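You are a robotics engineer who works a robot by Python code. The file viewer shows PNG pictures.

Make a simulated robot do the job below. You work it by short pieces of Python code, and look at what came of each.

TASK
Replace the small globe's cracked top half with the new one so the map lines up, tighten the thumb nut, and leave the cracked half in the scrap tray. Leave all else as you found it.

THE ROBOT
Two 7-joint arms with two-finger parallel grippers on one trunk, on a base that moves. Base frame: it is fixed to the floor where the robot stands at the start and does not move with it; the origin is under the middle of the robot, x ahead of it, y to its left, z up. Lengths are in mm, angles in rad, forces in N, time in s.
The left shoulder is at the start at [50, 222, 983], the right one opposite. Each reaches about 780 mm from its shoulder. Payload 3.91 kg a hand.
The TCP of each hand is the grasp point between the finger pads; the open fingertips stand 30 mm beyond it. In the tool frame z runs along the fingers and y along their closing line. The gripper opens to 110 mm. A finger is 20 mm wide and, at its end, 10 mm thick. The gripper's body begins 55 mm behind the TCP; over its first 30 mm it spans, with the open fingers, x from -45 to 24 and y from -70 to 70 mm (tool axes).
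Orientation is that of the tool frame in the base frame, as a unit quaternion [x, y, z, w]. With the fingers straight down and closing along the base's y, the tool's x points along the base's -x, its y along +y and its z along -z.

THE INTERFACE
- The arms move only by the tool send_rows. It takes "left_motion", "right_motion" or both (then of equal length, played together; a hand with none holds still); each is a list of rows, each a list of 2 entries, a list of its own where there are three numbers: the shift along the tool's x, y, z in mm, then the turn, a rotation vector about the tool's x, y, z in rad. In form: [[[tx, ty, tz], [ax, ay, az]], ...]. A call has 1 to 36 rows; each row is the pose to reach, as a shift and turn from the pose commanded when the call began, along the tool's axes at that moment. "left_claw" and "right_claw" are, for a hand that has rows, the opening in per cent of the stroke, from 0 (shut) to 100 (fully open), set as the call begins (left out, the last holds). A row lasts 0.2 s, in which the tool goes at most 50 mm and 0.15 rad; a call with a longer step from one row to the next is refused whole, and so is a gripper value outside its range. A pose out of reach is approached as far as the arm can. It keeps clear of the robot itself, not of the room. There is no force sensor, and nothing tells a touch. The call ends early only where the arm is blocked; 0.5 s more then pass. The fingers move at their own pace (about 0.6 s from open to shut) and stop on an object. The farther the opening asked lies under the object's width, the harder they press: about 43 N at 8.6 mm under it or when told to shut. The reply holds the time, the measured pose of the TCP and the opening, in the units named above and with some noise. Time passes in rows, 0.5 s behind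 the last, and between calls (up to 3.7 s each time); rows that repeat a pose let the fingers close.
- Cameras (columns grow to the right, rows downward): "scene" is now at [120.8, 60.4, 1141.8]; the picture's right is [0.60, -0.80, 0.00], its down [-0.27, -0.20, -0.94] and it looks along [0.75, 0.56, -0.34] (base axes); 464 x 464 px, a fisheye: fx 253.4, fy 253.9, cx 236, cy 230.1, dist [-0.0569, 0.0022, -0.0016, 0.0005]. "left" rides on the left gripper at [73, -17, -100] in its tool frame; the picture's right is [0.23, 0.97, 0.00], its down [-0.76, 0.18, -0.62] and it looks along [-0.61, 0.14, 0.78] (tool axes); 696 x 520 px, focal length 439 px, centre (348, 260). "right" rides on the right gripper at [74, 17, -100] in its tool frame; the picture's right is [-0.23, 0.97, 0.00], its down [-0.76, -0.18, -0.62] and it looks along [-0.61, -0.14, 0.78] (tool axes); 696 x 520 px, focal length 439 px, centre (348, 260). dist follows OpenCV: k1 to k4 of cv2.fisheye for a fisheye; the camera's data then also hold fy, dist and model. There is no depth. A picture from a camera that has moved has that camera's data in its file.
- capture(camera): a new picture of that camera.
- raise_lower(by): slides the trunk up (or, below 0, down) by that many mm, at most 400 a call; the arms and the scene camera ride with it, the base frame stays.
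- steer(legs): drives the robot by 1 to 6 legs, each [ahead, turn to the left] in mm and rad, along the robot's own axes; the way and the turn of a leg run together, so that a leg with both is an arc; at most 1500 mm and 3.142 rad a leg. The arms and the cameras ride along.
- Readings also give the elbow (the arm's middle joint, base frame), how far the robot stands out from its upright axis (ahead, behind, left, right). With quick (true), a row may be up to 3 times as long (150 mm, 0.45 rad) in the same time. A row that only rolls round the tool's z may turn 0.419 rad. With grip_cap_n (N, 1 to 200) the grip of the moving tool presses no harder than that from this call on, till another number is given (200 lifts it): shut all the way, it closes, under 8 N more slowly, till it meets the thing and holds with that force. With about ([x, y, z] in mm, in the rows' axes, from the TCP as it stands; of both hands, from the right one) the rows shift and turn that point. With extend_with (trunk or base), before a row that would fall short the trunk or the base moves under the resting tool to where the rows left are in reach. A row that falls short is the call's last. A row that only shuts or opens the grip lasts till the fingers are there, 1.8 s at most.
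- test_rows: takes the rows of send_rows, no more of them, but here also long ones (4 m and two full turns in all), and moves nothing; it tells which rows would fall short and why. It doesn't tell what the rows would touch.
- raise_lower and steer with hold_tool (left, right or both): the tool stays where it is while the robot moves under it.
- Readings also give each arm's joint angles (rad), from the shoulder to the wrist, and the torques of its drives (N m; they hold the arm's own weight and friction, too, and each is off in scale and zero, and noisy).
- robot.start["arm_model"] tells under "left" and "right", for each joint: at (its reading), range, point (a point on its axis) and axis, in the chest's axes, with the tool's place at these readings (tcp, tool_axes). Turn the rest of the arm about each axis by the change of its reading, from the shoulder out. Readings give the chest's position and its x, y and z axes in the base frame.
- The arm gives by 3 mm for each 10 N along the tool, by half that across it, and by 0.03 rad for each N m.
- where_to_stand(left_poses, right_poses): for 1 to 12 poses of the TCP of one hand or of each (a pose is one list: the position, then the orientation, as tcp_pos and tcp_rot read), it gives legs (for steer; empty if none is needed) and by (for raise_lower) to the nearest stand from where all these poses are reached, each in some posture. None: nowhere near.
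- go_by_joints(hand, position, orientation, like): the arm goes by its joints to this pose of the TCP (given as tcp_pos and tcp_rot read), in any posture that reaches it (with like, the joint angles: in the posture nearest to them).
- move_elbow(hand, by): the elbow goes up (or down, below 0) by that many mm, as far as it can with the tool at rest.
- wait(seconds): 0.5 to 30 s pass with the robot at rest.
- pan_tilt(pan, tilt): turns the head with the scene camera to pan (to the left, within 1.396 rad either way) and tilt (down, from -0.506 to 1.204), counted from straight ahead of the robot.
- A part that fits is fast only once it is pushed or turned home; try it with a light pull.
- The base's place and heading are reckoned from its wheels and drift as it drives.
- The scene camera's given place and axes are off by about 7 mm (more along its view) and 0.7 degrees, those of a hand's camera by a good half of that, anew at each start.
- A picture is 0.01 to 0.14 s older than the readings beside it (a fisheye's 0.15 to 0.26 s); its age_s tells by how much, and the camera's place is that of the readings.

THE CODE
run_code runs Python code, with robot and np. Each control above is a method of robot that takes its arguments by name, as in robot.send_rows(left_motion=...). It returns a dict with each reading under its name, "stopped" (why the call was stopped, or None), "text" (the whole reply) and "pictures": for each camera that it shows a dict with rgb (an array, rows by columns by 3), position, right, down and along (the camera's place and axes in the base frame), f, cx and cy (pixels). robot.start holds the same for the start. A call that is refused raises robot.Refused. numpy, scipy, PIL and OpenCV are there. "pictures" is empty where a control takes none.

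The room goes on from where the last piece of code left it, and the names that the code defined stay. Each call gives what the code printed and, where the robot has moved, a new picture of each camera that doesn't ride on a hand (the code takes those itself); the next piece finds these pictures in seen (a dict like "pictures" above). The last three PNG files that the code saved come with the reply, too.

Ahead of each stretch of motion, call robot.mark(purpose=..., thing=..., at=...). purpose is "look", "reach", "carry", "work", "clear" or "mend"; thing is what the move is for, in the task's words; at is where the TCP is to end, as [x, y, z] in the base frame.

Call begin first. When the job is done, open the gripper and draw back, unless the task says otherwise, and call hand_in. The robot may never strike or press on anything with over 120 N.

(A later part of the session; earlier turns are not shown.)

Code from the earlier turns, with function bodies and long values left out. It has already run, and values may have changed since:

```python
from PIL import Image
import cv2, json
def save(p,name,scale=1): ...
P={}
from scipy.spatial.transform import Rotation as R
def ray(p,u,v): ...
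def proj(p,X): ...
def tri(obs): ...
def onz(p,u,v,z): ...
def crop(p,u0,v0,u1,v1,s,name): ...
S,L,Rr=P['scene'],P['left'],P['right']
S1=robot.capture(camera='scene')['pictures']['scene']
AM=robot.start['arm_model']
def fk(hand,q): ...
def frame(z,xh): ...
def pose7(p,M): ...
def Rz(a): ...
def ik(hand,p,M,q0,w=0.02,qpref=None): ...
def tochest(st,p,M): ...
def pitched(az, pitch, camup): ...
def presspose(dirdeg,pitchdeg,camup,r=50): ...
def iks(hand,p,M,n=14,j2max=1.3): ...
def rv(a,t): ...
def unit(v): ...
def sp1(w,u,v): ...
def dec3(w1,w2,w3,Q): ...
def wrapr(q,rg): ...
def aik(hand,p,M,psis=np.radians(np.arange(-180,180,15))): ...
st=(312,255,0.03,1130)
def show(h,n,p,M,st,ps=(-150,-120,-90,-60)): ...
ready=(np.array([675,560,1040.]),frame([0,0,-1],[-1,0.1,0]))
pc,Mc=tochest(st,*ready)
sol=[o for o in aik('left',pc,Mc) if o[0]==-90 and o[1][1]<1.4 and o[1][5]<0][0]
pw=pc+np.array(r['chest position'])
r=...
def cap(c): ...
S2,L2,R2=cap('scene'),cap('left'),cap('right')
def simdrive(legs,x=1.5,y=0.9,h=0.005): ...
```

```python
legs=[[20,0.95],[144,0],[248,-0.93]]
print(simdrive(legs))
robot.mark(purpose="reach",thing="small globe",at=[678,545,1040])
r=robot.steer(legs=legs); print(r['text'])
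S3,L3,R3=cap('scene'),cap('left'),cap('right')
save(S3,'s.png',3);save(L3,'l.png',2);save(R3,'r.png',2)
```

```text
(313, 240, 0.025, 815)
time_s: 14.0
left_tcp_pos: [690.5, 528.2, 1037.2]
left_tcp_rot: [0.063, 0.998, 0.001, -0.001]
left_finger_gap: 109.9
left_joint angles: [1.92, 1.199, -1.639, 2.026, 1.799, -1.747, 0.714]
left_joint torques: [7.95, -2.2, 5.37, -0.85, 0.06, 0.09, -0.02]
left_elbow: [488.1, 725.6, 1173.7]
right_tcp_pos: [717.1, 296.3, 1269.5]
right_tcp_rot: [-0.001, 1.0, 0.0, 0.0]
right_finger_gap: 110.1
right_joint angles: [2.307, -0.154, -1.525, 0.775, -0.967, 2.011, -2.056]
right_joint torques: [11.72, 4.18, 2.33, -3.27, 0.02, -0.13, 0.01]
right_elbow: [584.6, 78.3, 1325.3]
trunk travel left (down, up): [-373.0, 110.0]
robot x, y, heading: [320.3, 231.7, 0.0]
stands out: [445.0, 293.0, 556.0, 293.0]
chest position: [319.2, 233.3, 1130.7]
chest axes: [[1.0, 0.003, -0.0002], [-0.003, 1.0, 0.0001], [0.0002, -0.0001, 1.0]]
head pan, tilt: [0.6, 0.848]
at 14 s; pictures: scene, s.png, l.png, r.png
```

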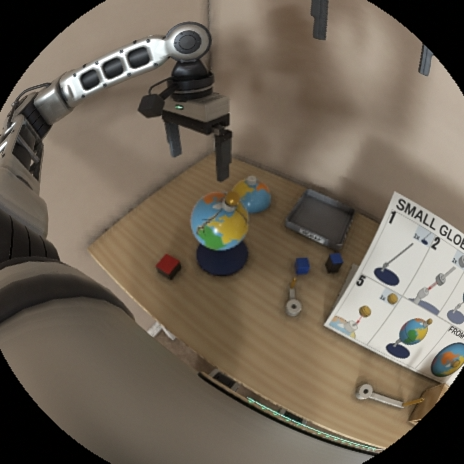

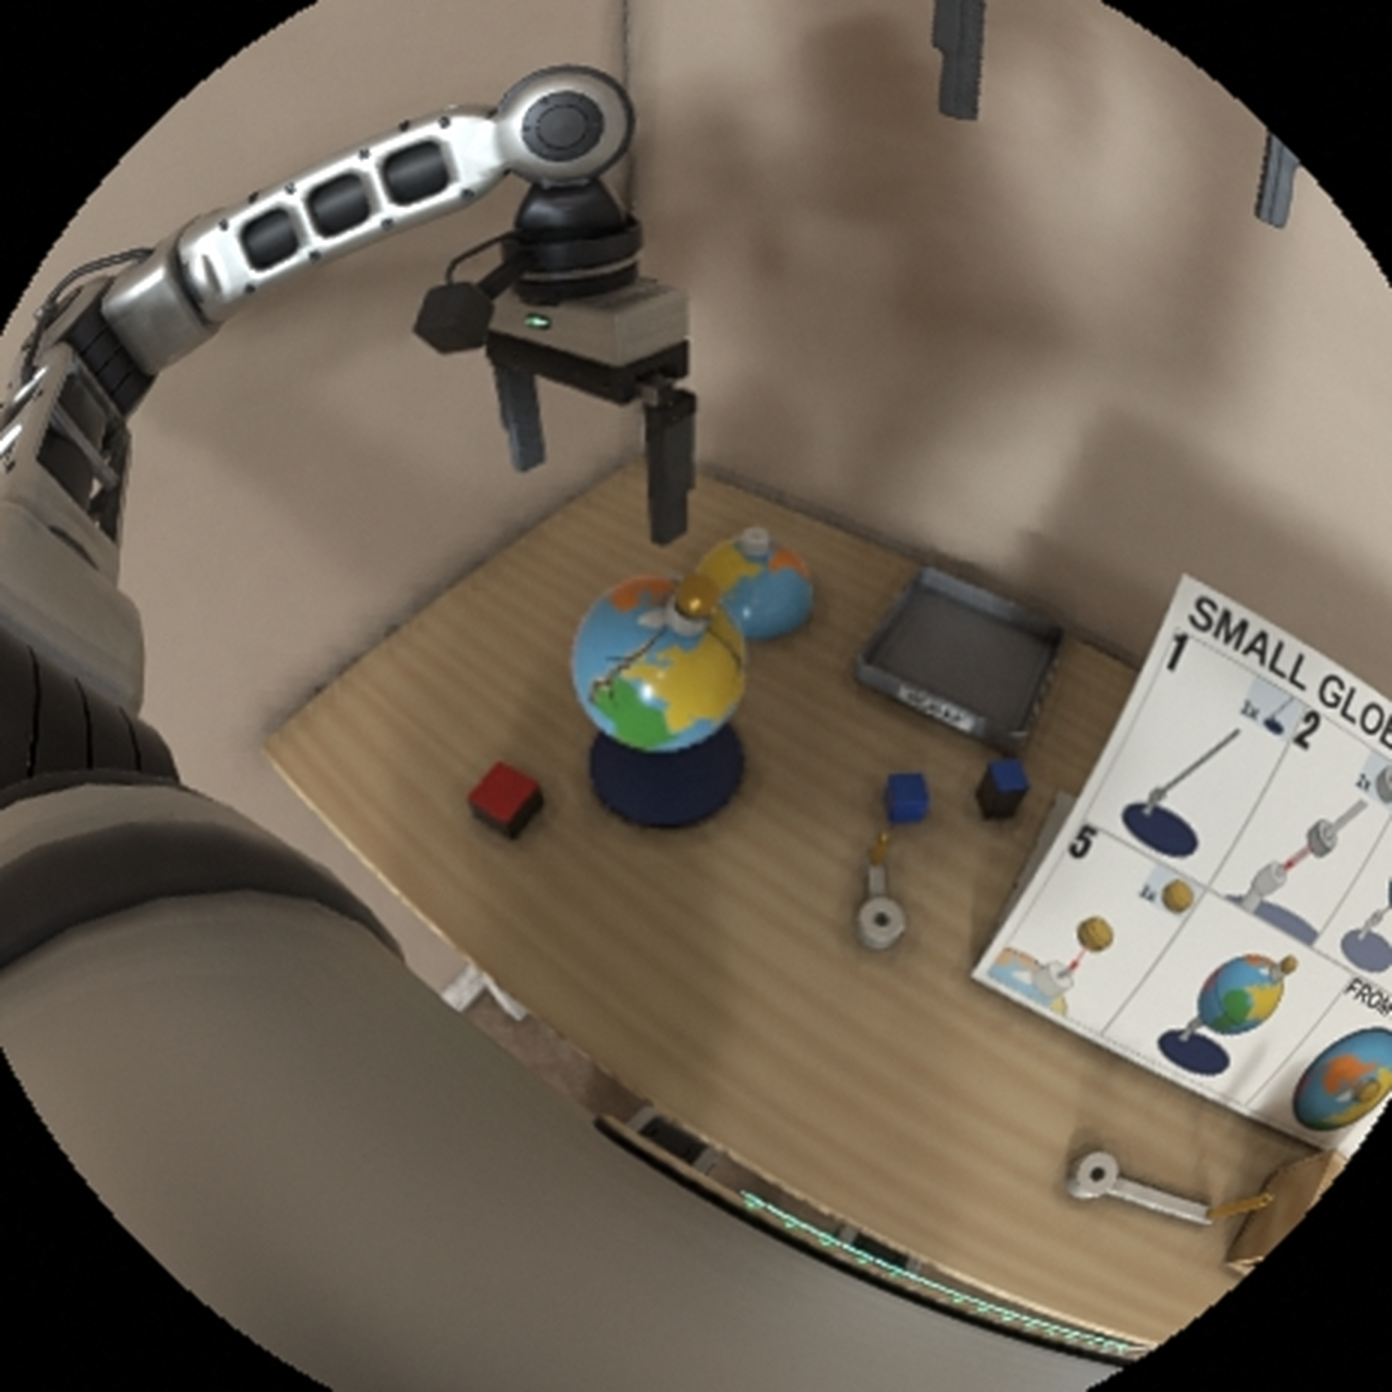

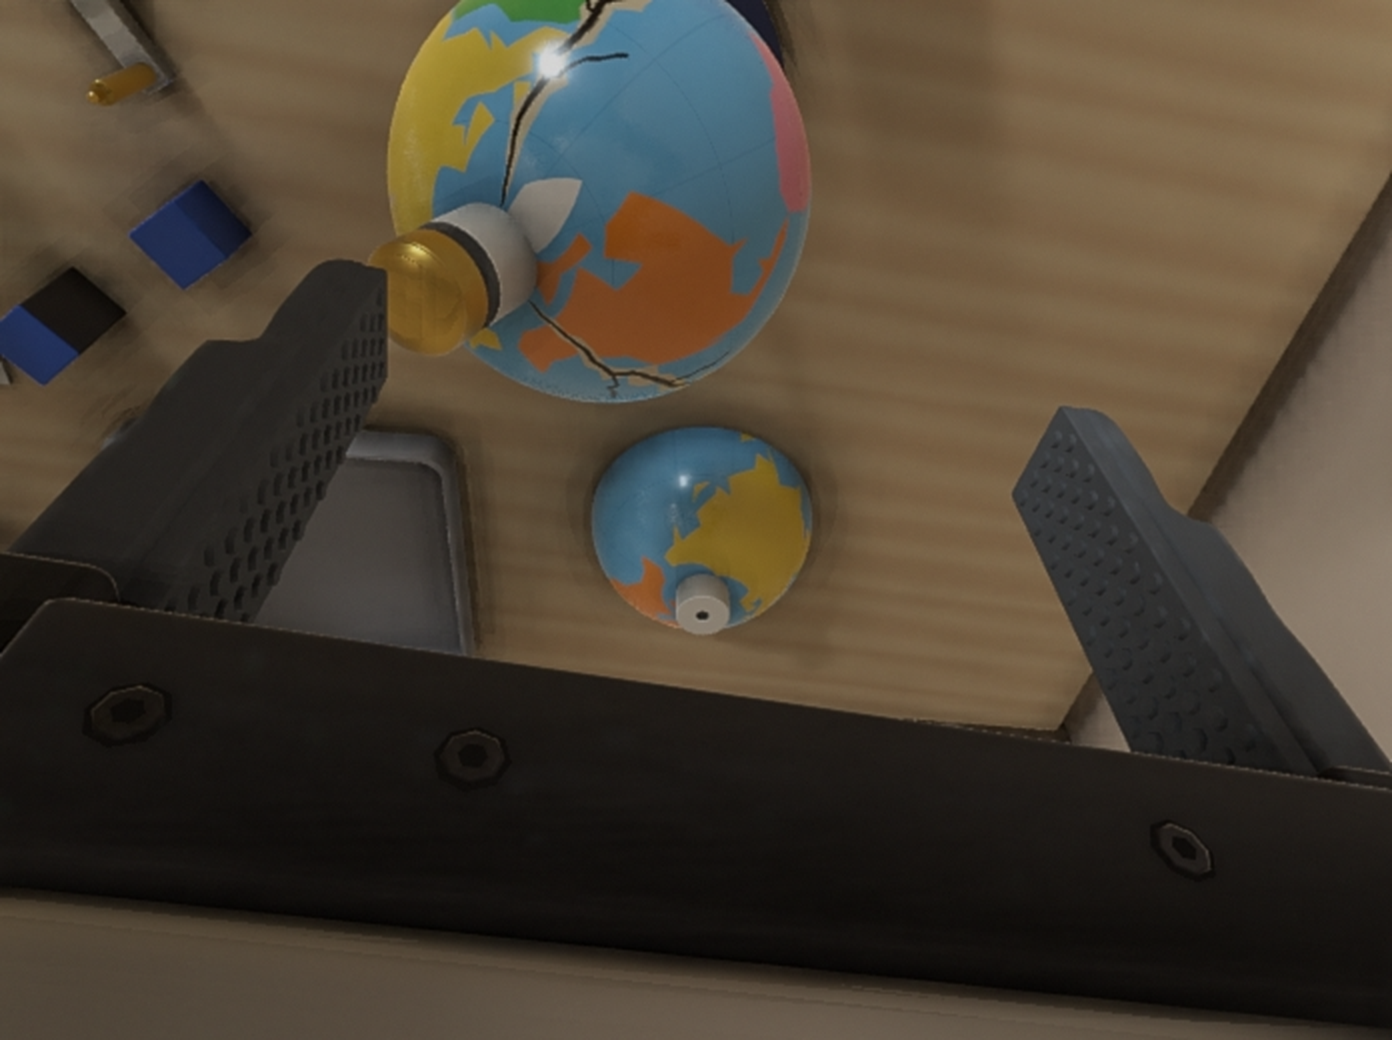

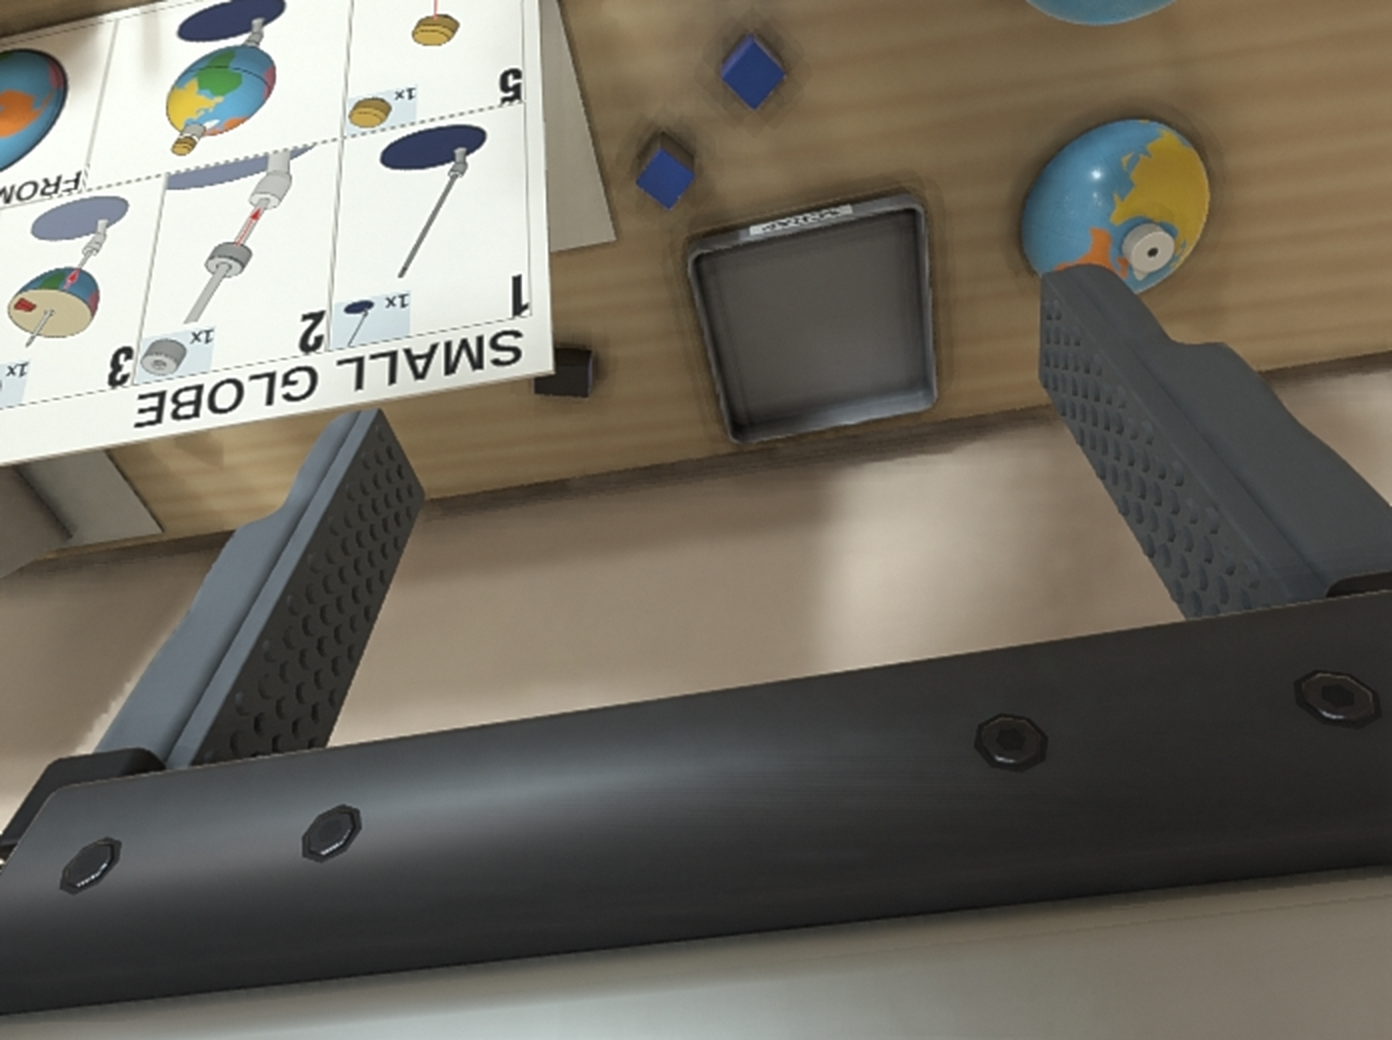

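```python
def cap(c,n=1):
    r=robot.capture(camera=c); p=dict(r['pictures'][c]); p['cam']=c
    if n>1:
        acc=p['rgb'].astype(float)
        for i in range(n-1): acc+=robot.capture(camera=c)['pictures'][c]['rgb']
        p['rgb']=(acc/n).round().astype(np.uint8)
    p['r']={k:v for k,v in r.items() if k not in('pictures','text')}
    return p
S3,L3,R3=cap('scene',4),cap('left',4),cap('right',4)
print(L3['r'])
print(S3['position'],L3['position'],R3['position'])
def tcp(r,h): return np.array(r[h+'_tcp_pos'],float),R.from_quat(r[h+'_tcp_rot']).as_matrix()
rs=r
for h,p in (('left',L3),('right',R3)):
    t,M=tcp(rs,h)
    print(h,'cam in tool',M.T@(p['position']-t))
    print((proj(p,[t+M@np.array([x,y,30.]) for y in(-55,55) for x in (10,-10)])*2).round(1))
crop(L3,160,0,420,220,5,'c1.png');crop(S3,180,165,290,285,10,'c2.png');crop(L3,280,195,420,335,8,'c3.png')
```

```text
{'stopped': None, 'taken': ''}
[ 428.1  280.8 1242. ] [ 614.8  522.  1137.7] [ 644.8  312.4 1369.3]
left cam in tool [  74.53  -15.48 -100.37]
[[ 353.1  264.9]
 [ 354.3  376.3]
 [1010.7  405.1]
 [ 962.8  495.5]]
right cam in tool [ 72.27  16.24 -99.8 ]
[[ 371.3  397.4]
 [ 420.5  489.3]
 [1036.   254.1]
 [1035.2  367.7]]
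at 14 s; pictures: c1.png, c2.png, c3.png
```

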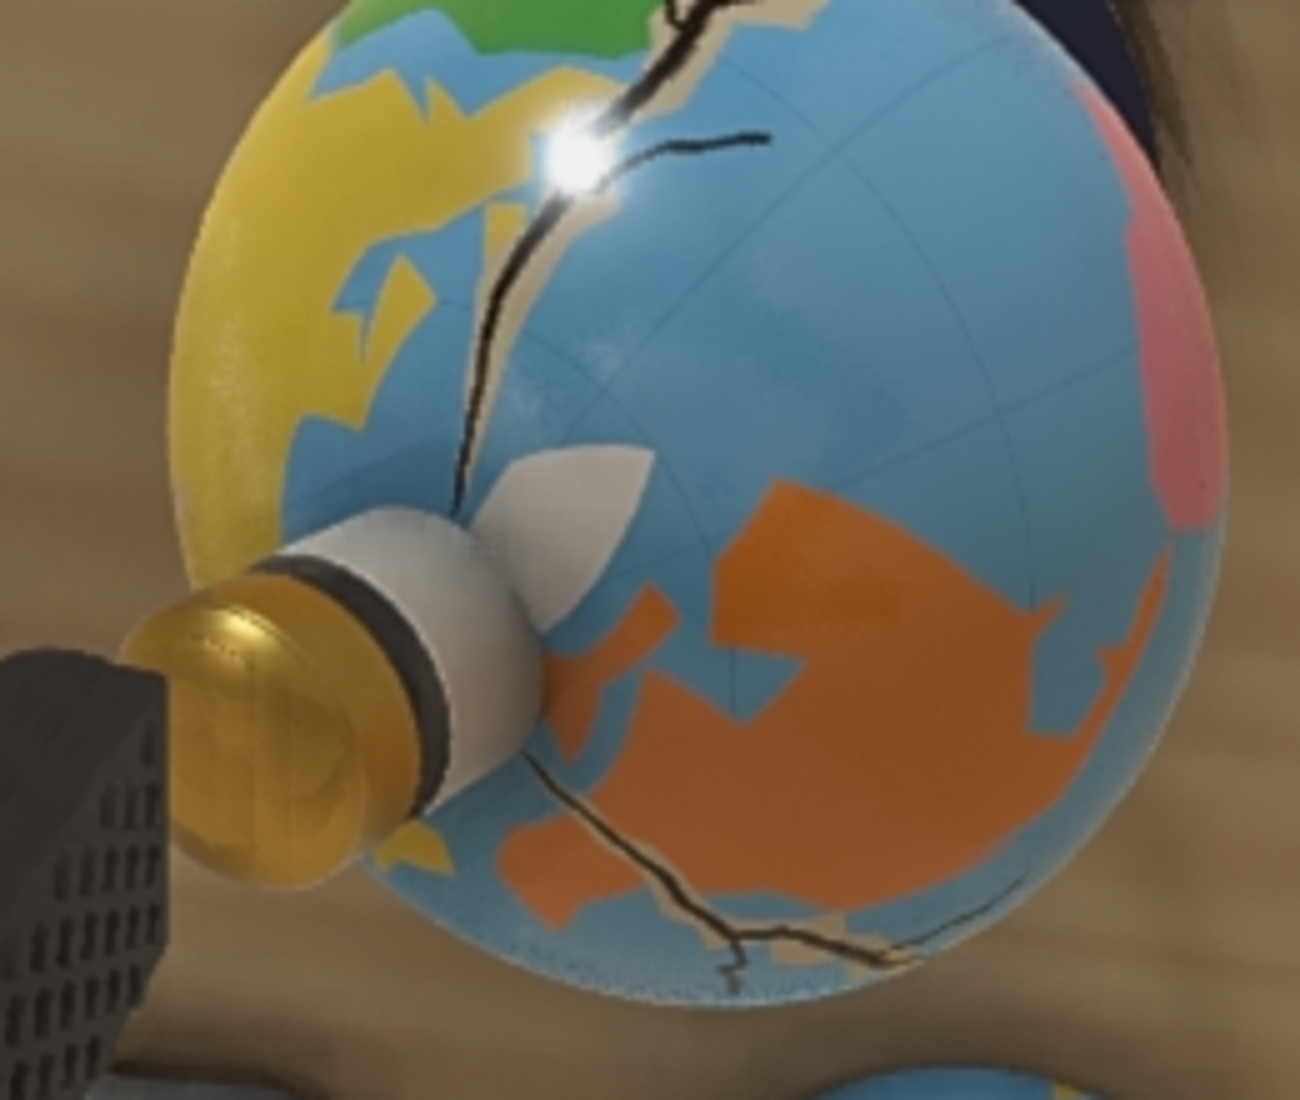

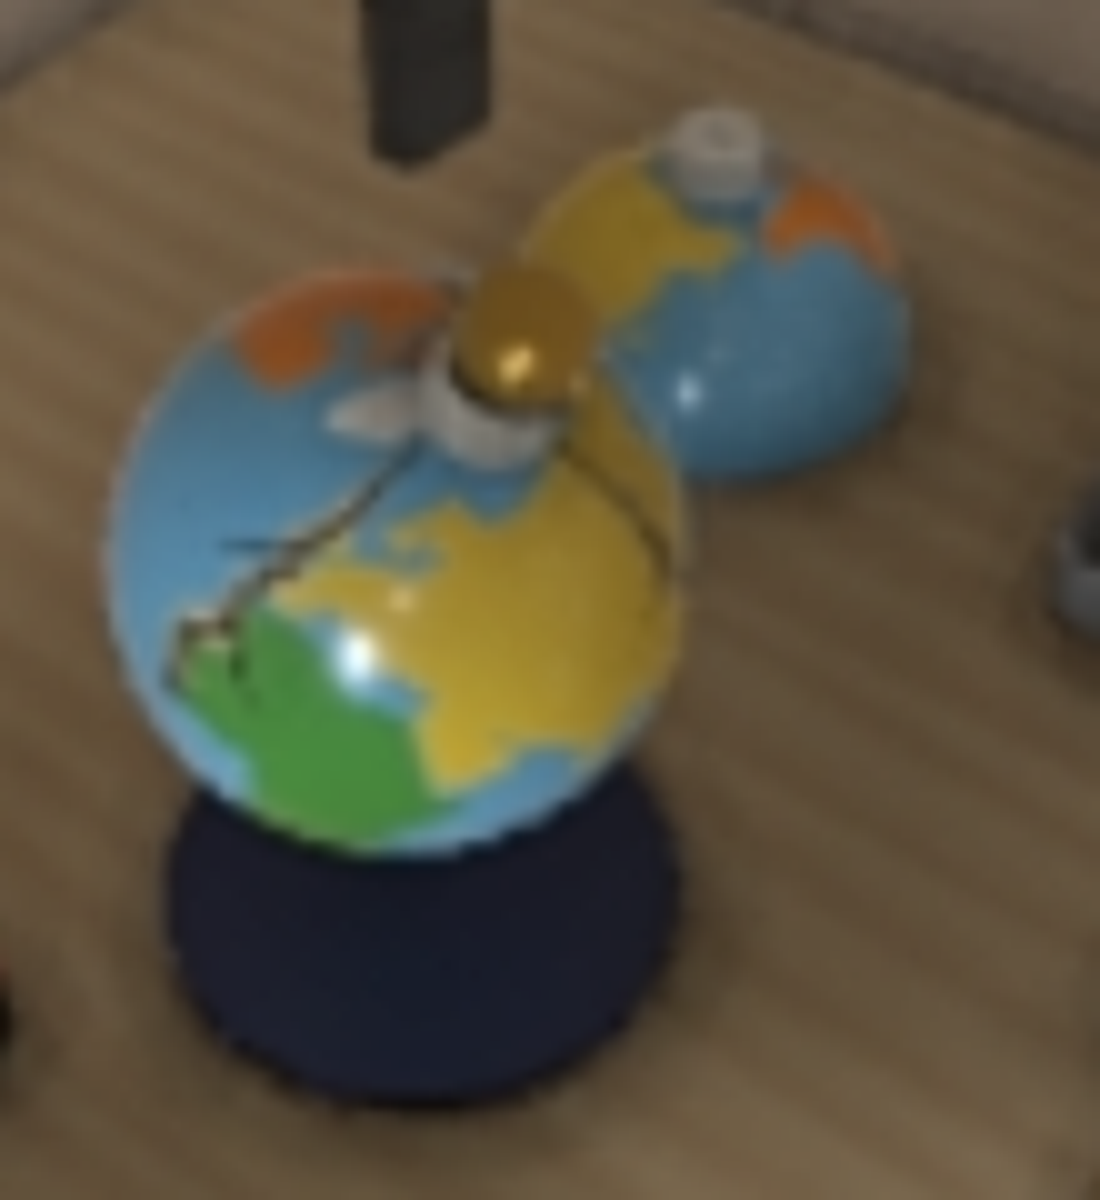

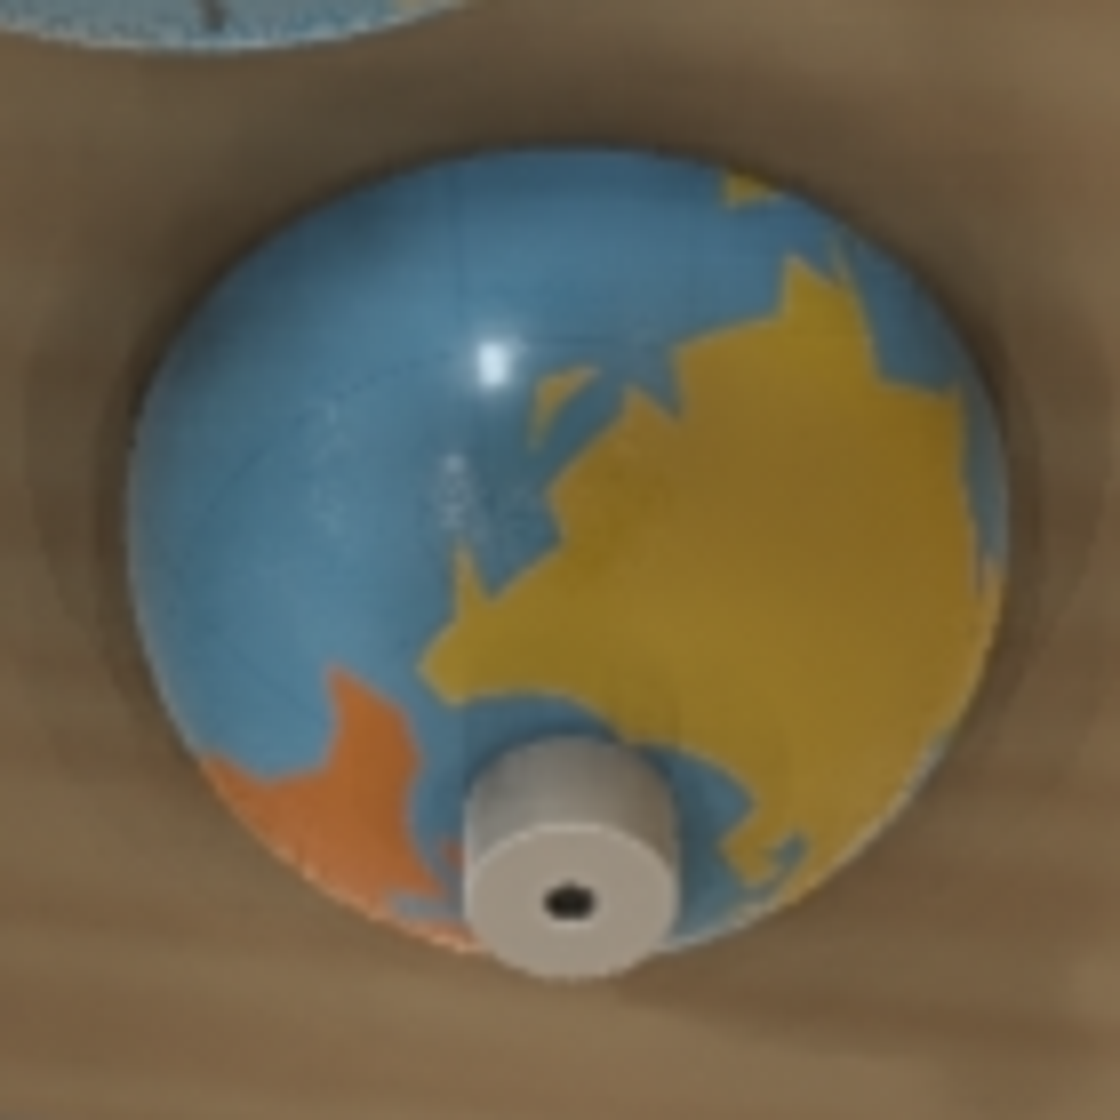

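```python
for i in range(3):
    p=cap('left');print(p['position'],(p['along']*1000).round(1))
for h in('left','right'):
    M=np.array(AM[h]['tool_axes']).T;p=P[h];t=np.array(robot.start[h+'_tcp_pos'])
    print(h,M.T@(p['position']-t),(M.T@np.stack([p['right'],p['down'],p['along']],1)*1000).T.round(1))
print('new hole',tri([(L3,280+570/8,195+901/8),(R3,1152/2,252/2),(S3,180+71.7,165+13.3)]))
print('greenland tip',tri([(L3,160+655/5,451/5),(S3,180+32.3,165+41.7)]))
print('nut top',tri([(L3,160+245/5,765/5),(S3,180+52.9,165+32)]))
print('crack end',tri([(L3,160+770/5,138/5),(S3,180+22.2,165+54.6)]))
crop(R3,300,0,620,230,4,'c1.png');crop(L3,0,0,240,230,5,'c2.png');crop(S3,270,175,400,335,8,'c3.png')
```

```text
[ 614.8  522.  1137.7] [ 619.7   64.9 -782.1]
[ 614.8  522.  1137.7] [ 619.7   64.9 -782.1]
[ 614.8  522.  1137.7] [ 619.7   64.9 -782.1]
left [  73.22  -16.18 -100.36] [[ 227.4  973.7   -0.9]
 [-762.2  177.4 -622.7]
 [-606.2  142.3  782.5]]
right [  73.5    16.18 -100.9 ] [[-226.2  974.1    1.4]
 [-761.7 -176.  -623.6]
 [-607.2 -142.1  781.8]]
new hole (array([922.72, 558.15, 819.14]), [4.1, 7.8, 9.2])
greenland tip (array([680.  , 503.97, 928.92]), [2.8, 2.8])
nut top (array([700.64, 471.53, 955.25]), [4.3, 4.3])
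crack end (array([657.27, 511.96, 909.26]), [2.1, 2.1])
at 14 s; pictures: c1.png, c2.png, c3.png
```

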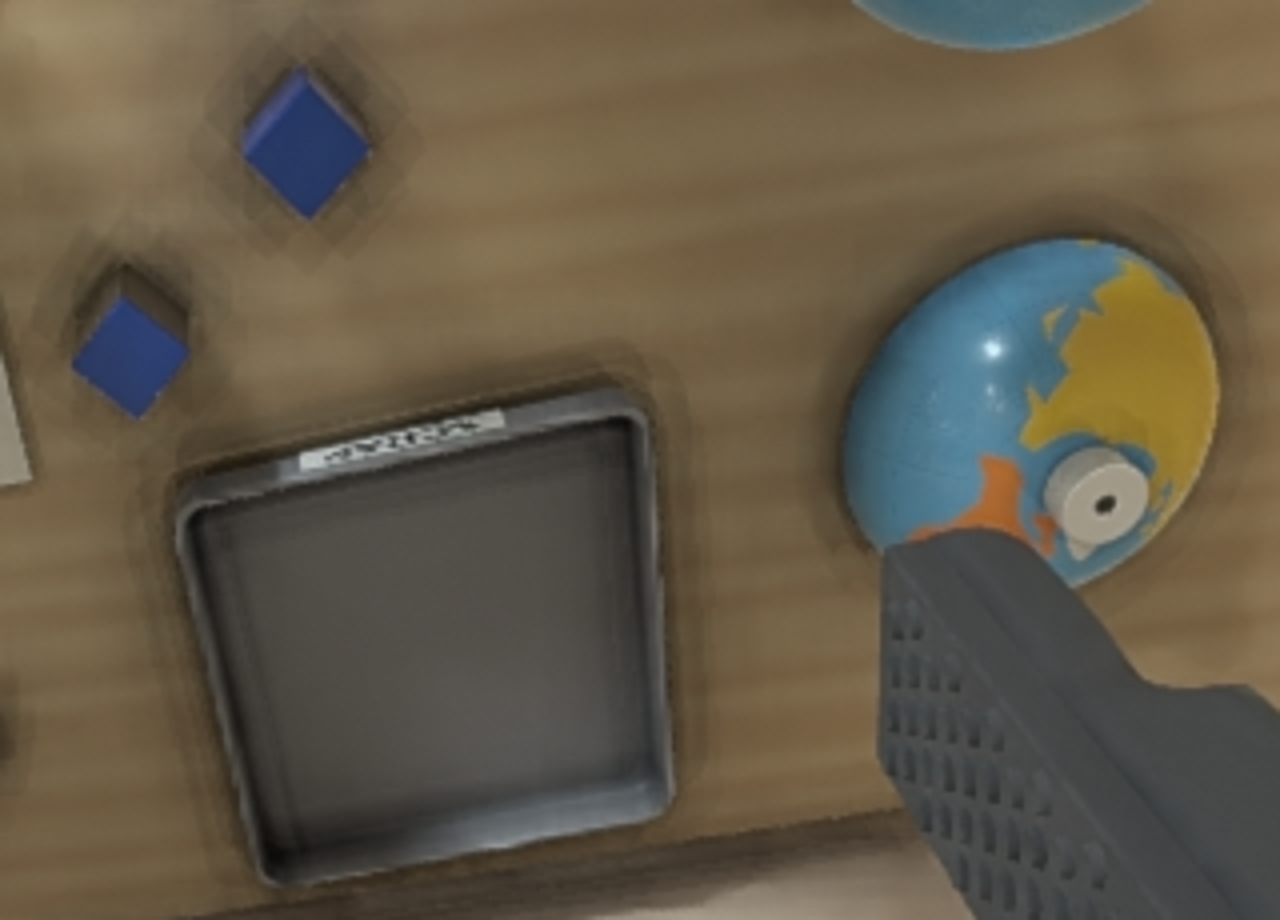

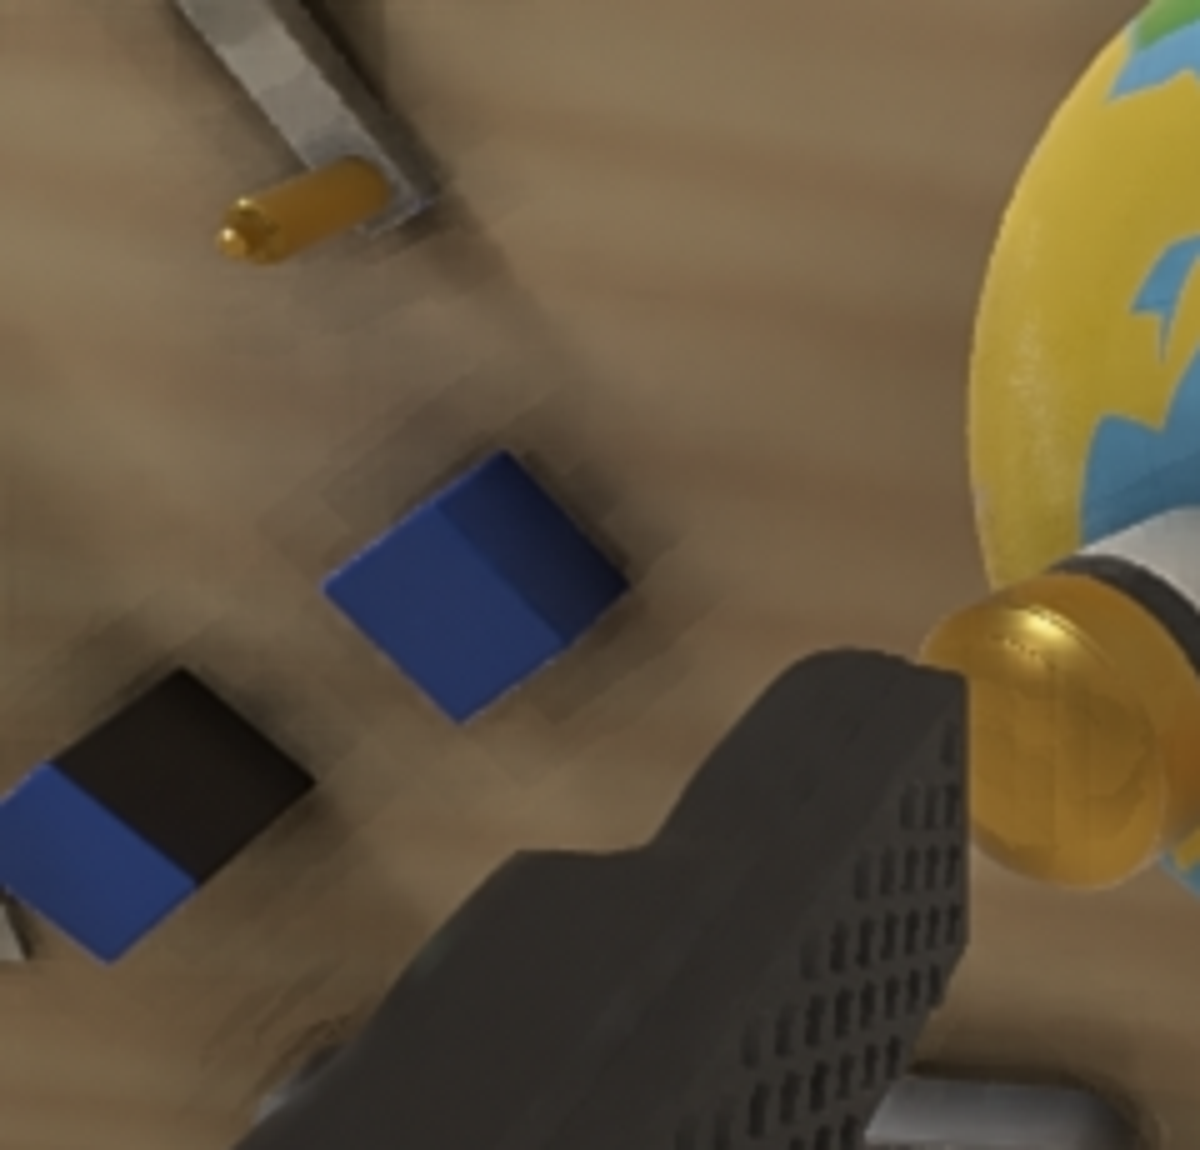

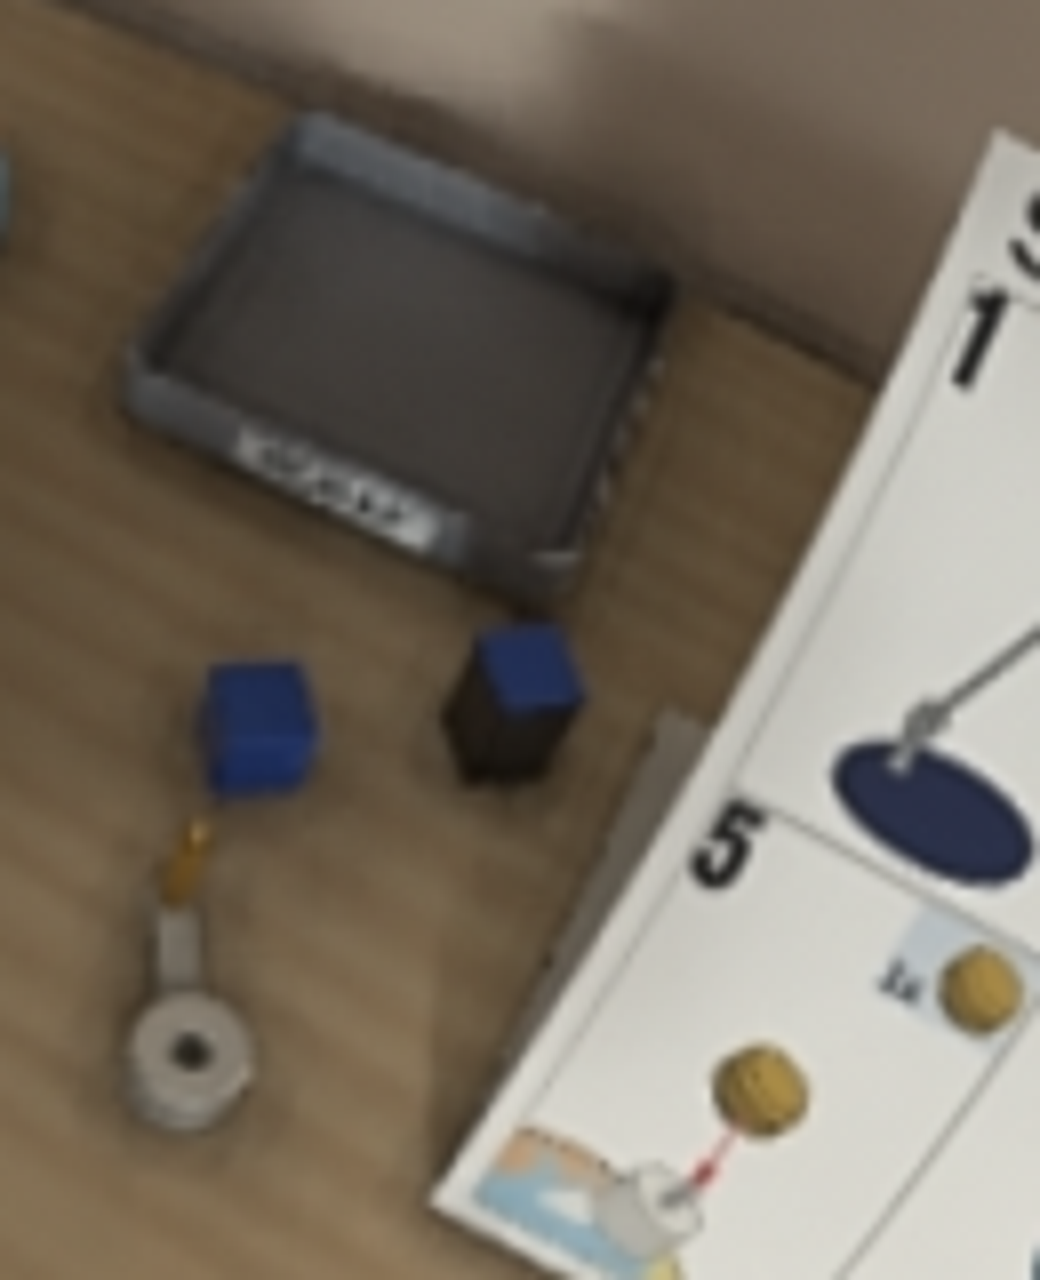

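```python
def mosaic(items,s,name,cols=3,gain=1.0):
    # items: (pic,u0,v0,w,h); tiles side by side
    w,h=items[0][3],items[0][4];rows=(len(items)+cols-1)//cols
    im=Image.new('RGB',(cols*w*s,rows*h*s))
    for i,(p,u0,v0,w,h) in enumerate(items):
        a=(255*(p['rgb']/255.)**(1/gain)).astype(np.uint8)
        im.paste(Image.fromarray(a).crop((u0,v0,u0+w,v0+h)).resize((w*s,h*s),Image.BICUBIC),((i%cols)*w*s,(i//cols)*h*s))
    im.save(name)
mosaic([(L3,130,120,100,100),(L3,490,190,100,100),(R3,140,190,100,100),(R3,500,120,100,100)],7,'c1.png',2,1.6)
mosaic([(L3,34,327,60,60),(L3,206,348,60,60),(L3,562,394,60,60),(R3,15,402,60,60),(R3,135,386,60,60),(R3,475,341,60,60),(R3,636,319,60,60)],6,'c2.png',4,2)
```

```text
at 14 s; pictures: c1.png, c2.png
```

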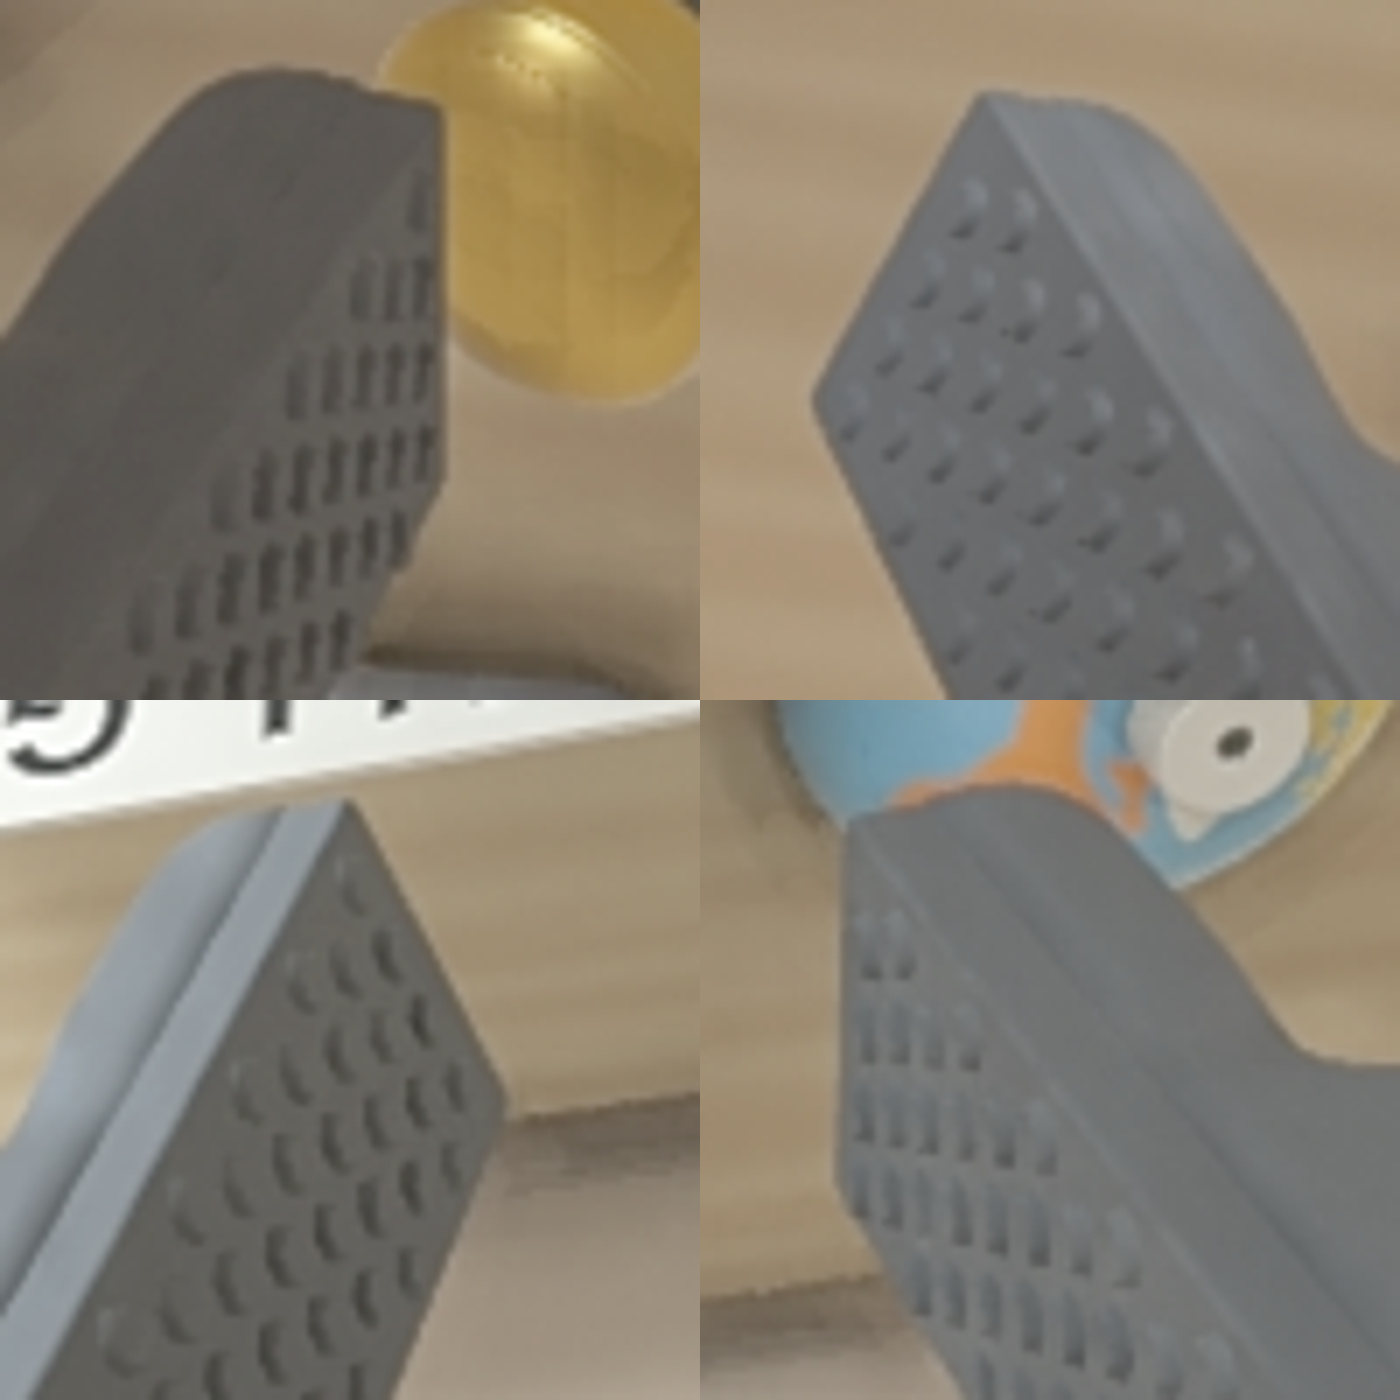

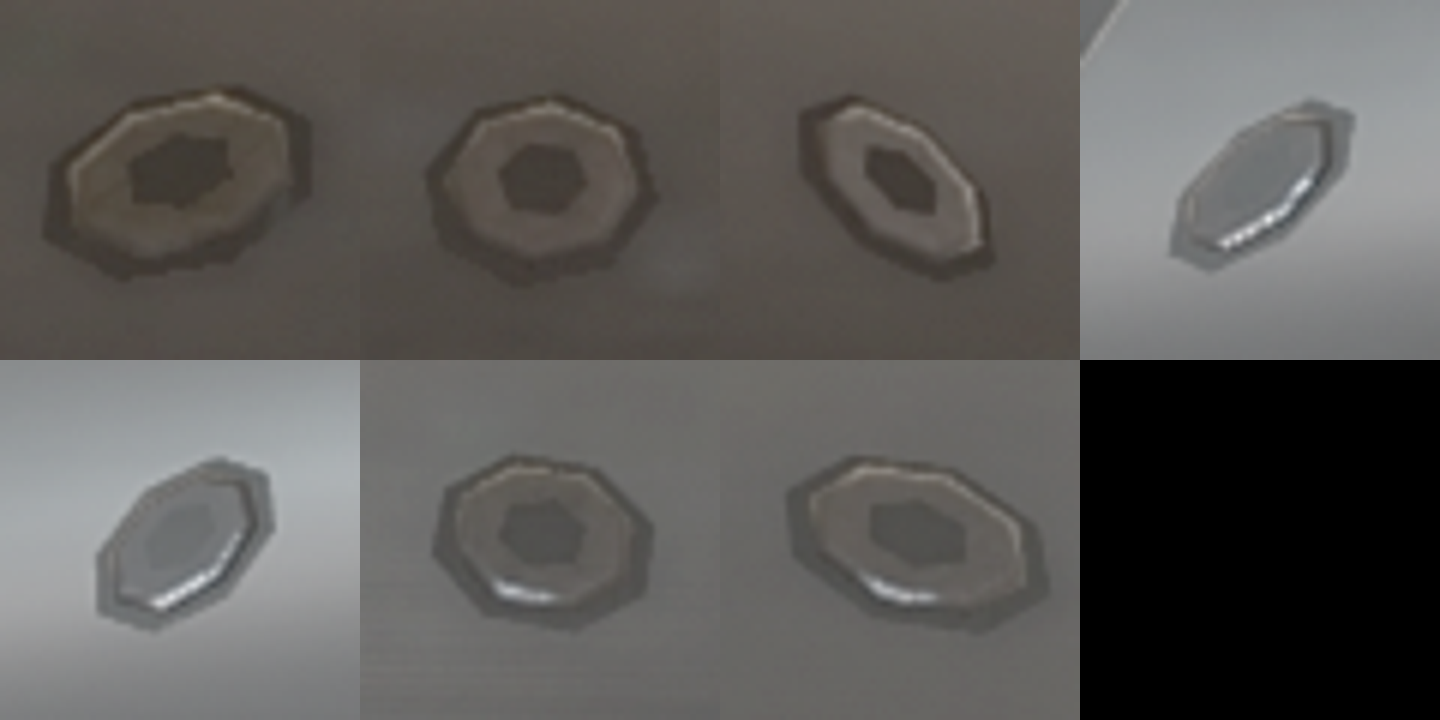

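```python
from scipy.ndimage import map_coordinates, gaussian_filter
def rot(w): return cv2.Rodrigues(np.asarray(w,float))[0]
def ortho(M): U,_,Vt=np.linalg.svd(M);return U@Vt
MOUNT={'left':(np.array([73.4,-16.6,-100.4]),ortho(np.array([[.2268,.9739,0],[-.762,.1772,-.6231],[-.6067,.1413,.7822]]).T)),
       'right':(np.array([73.4,16.6,-100.4]),ortho(np.array([[-.2268,.9739,0],[-.762,-.1772,-.6231],[-.6067,-.1413,.7822]]).T))}
X={};PR={};FAC={};PICS={}
def par(n,v,s,keep=True):
    v=np.atleast_1d(np.array(v,float))
    if n not in X or not keep: X[n]=v.copy()
    PR[n]=(v.copy(),np.broadcast_to(np.array(s,float),v.shape).copy())
def addpic(n,p,cam=None):
    if cam: p['cam']=cam
    p['C']=ortho(np.stack([p['right'],p['down'],p['along']],1));p['name']=n;PICS[n]=p
    par('n_'+n,np.zeros(6),[.4]*3+[.0012]*3)
def campose(n,V=None):
    V=V or X;p=PICS[n];d=V['d_'+p['cam']]+V['n_'+n]
    return p['position']+p['C']@d[:3],p['C']@rot(d[3:])
def toolpose(n):
    p=PICS[n];m,Cm=MOUNT[p['cam']];M=p['C']@Cm.T;return p['position']-M@m,M
def fixed(n):
    p=dict(PICS[n]);o,C=campose(n);p.update(position=o,right=C[:,0],down=C[:,1],along=C[:,2]);return p
def pj(p,c):
    c=np.atleast_2d(c)
    if p.get('model')=='fisheye':
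        r=np.hypot(c[:,0],c[:,1])+1e-12;t=np.arctan2(r,c[:,2]);k=p['dist'];td=t*(1+k[0]*t**2+k[1]*t**4+k[2]*t**6+k[3]*t**8)
        return np.stack([p['cx']+p['f']*td*c[:,0]/r,p['cy']+p['fy']*td*c[:,1]/r],1)
    return np.stack([p['cx']+p['f']*c[:,0]/c[:,2],p['cy']+p['f']*c[:,1]/c[:,2]],1)
def pw(n,W,V=None):
    o,C=campose(n,V);return pj(PICS[n],(np.atleast_2d(W)-o)@C)
def ptool(h,W,V=None):
    V=V or X;m,Cm=MOUNT[h];d=V['d_'+h];return pj(P[h],(np.atleast_2d(W)-m-Cm@d[:3])@(Cm@rot(d[3:])))
def cb(n): return ['d_'+PICS[n]['cam'],'n_'+n]
def obs(key,n,blocks,fn,uv,s=0.7):
    uv=np.array(uv,float);FAC[key+'@'+n]=(cb(n)+blocks,lambda V:((pw(n,fn(V),V)-uv)/s).ravel())
def pt(name,L_,s=0.7):
    if name not in X: par(name,tri([(fixed(n),u,v) for n,u,v in L_])[0],200)
    for n,u,v in L_: obs(name,n,[name],lambda V,name=name:V[name],(u,v),s)
def solve(it=8,verbose=True):
    global COV,IDX
    IDX={};k=0
    for n in X: IDX[n]=slice(k,k+len(X[n]));k+=len(X[n])
    for _ in range(it):
        H=np.zeros((k,k));g=np.zeros(k)
        for n,(v,s) in PR.items():
            i=np.arange(k)[IDX[n]];H[i,i]+=1/s**2;g[i]+=(X[n]-v)/s**2
        for key,(bl,f) in FAC.items():
            bl=list(dict.fromkeys(bl));r=f(X);J=[];ii=[]
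            for b in bl:
                for j in range(len(X[b])):
                    o=X[b][j];X[b][j]=o+1e-5;J.append((f(X)-r)/1e-5);X[b][j]=o;ii.append(IDX[b].start+j)
            J=np.array(J).T;w=1/(1+(r/2.5)**2);ii=np.array(ii)
            H[np.ix_(ii,ii)]+=J.T@(J*w[:,None]);g[ii]+=J.T@(w*r)
        dx=-np.linalg.solve(H,g)
        for n in X: X[n]+=dx[IDX[n]]
    COV=np.linalg.inv(H)
    if verbose: print('big residuals',{k_:round(float(np.sqrt((f(X)**2).mean())),1) for k_,(b,f) in FAC.items() if np.sqrt((f(X)**2).mean())>1.5})
def rep(*ns):
    for n in ns: print(n,np.array2string(X[n],precision=4,suppress_small=True),'+-',np.array2string(np.sqrt(np.diag(COV)[IDX[n]]),precision=3,suppress_small=True))
par('d_left',np.zeros(6),[3,3,4,.006,.006,.006]);par('d_right',np.zeros(6),[3,3,4,.006,.006,.006]);par('d_scene',np.zeros(6),[5,5,8,.011,.011,.011])
for n,p in (('S3',S3),('L3',L3),('R3',R3)): addpic(n,p)
par('fing',[10,0,30,0],[.7,.5,.7,.15]);par('scr',[24,-68,40,20],[3,10,10,10])
def fingpts(V,g=55): a,dy,z,x0=V['fing'];return np.array([[x0+a,-g-dy,z],[x0-a,-g-dy,z],[x0+a,g+dy,z],[x0-a,g+dy,z]])
def scrpts(V): x,z,a,b=V['scr'];return np.array([[x,-a,z],[x,-b,z],[x,b,z],[x,a,z]])
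fl=np.array([(130+443/7,120+105/7),(130+446/7,120+483/7),(490+286/7,190+91/7),(490+110/7,190+402/7)])
fr=np.array([(140+348/7,190+98/7),(140+511/7,190+405/7),(500+146/7,120+120/7),(500+135/7,120+490/7)])
sl=np.array([(34+182/6,327+170/6),(206+182/6,348+178/6),(562+180/6,394+179/6)])
sr=np.array([(15+182/6,402+178/6),(135+181/6,386+177/6),(475+181/6,341+173/6),(636+197/6,319+173/6)])
FAC['fl']=(['d_left','fing'],lambda V:((ptool('left',fingpts(V),V)-fl)/.6).ravel())
FAC['fr']=(['d_right','fing'],lambda V:((ptool('right',fingpts(V),V)-fr)/.6).ravel())
FAC['sl']=(['d_left','scr'],lambda V:((ptool('left',scrpts(V)[:3],V)-sl)/.6).ravel())
FAC['sr']=(['d_right','scr'],lambda V:((ptool('right',scrpts(V),V)-sr)/.6).ravel())
solve(25);rep('d_left','d_right','fing','scr')
for k in FAC: print(k,FAC[k][1](X))
```

```text
big residuals {}
d_left [-5.4182 -1.2071  3.2599 -0.0002 -0.0041  0.009 ] +- [0.429 0.712 1.261 0.004 0.003 0.001]
d_right [-1.8012 -1.252  -0.3817 -0.002   0.0048 -0.0052] +- [0.335 0.727 1.287 0.004 0.002 0.001]
fing [ 9.5543  0.1914 29.8206  0.0041] +- [0.112 0.448 0.676 0.15 ]
scr [ 22.3053 -62.4775  46.0464  25.3099] +- [0.695 1.047 0.616 0.357]
fl [ 0.61 -0.63 -0.45  0.54 -0.32 -0.04  0.2   0.05]
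fr [ 0.66  0.76 -0.38 -0.18 -0.25 -0.41  0.47 -0.05]
sl [-0.19 -0.17  0.31  0.02 -0.2   0.22]
sr [-0.15 -0.06 -0.1   0.04  0.37 -0.06 -0.33  0.05]
at 14 s; pictures: none, as the robot has not moved
```

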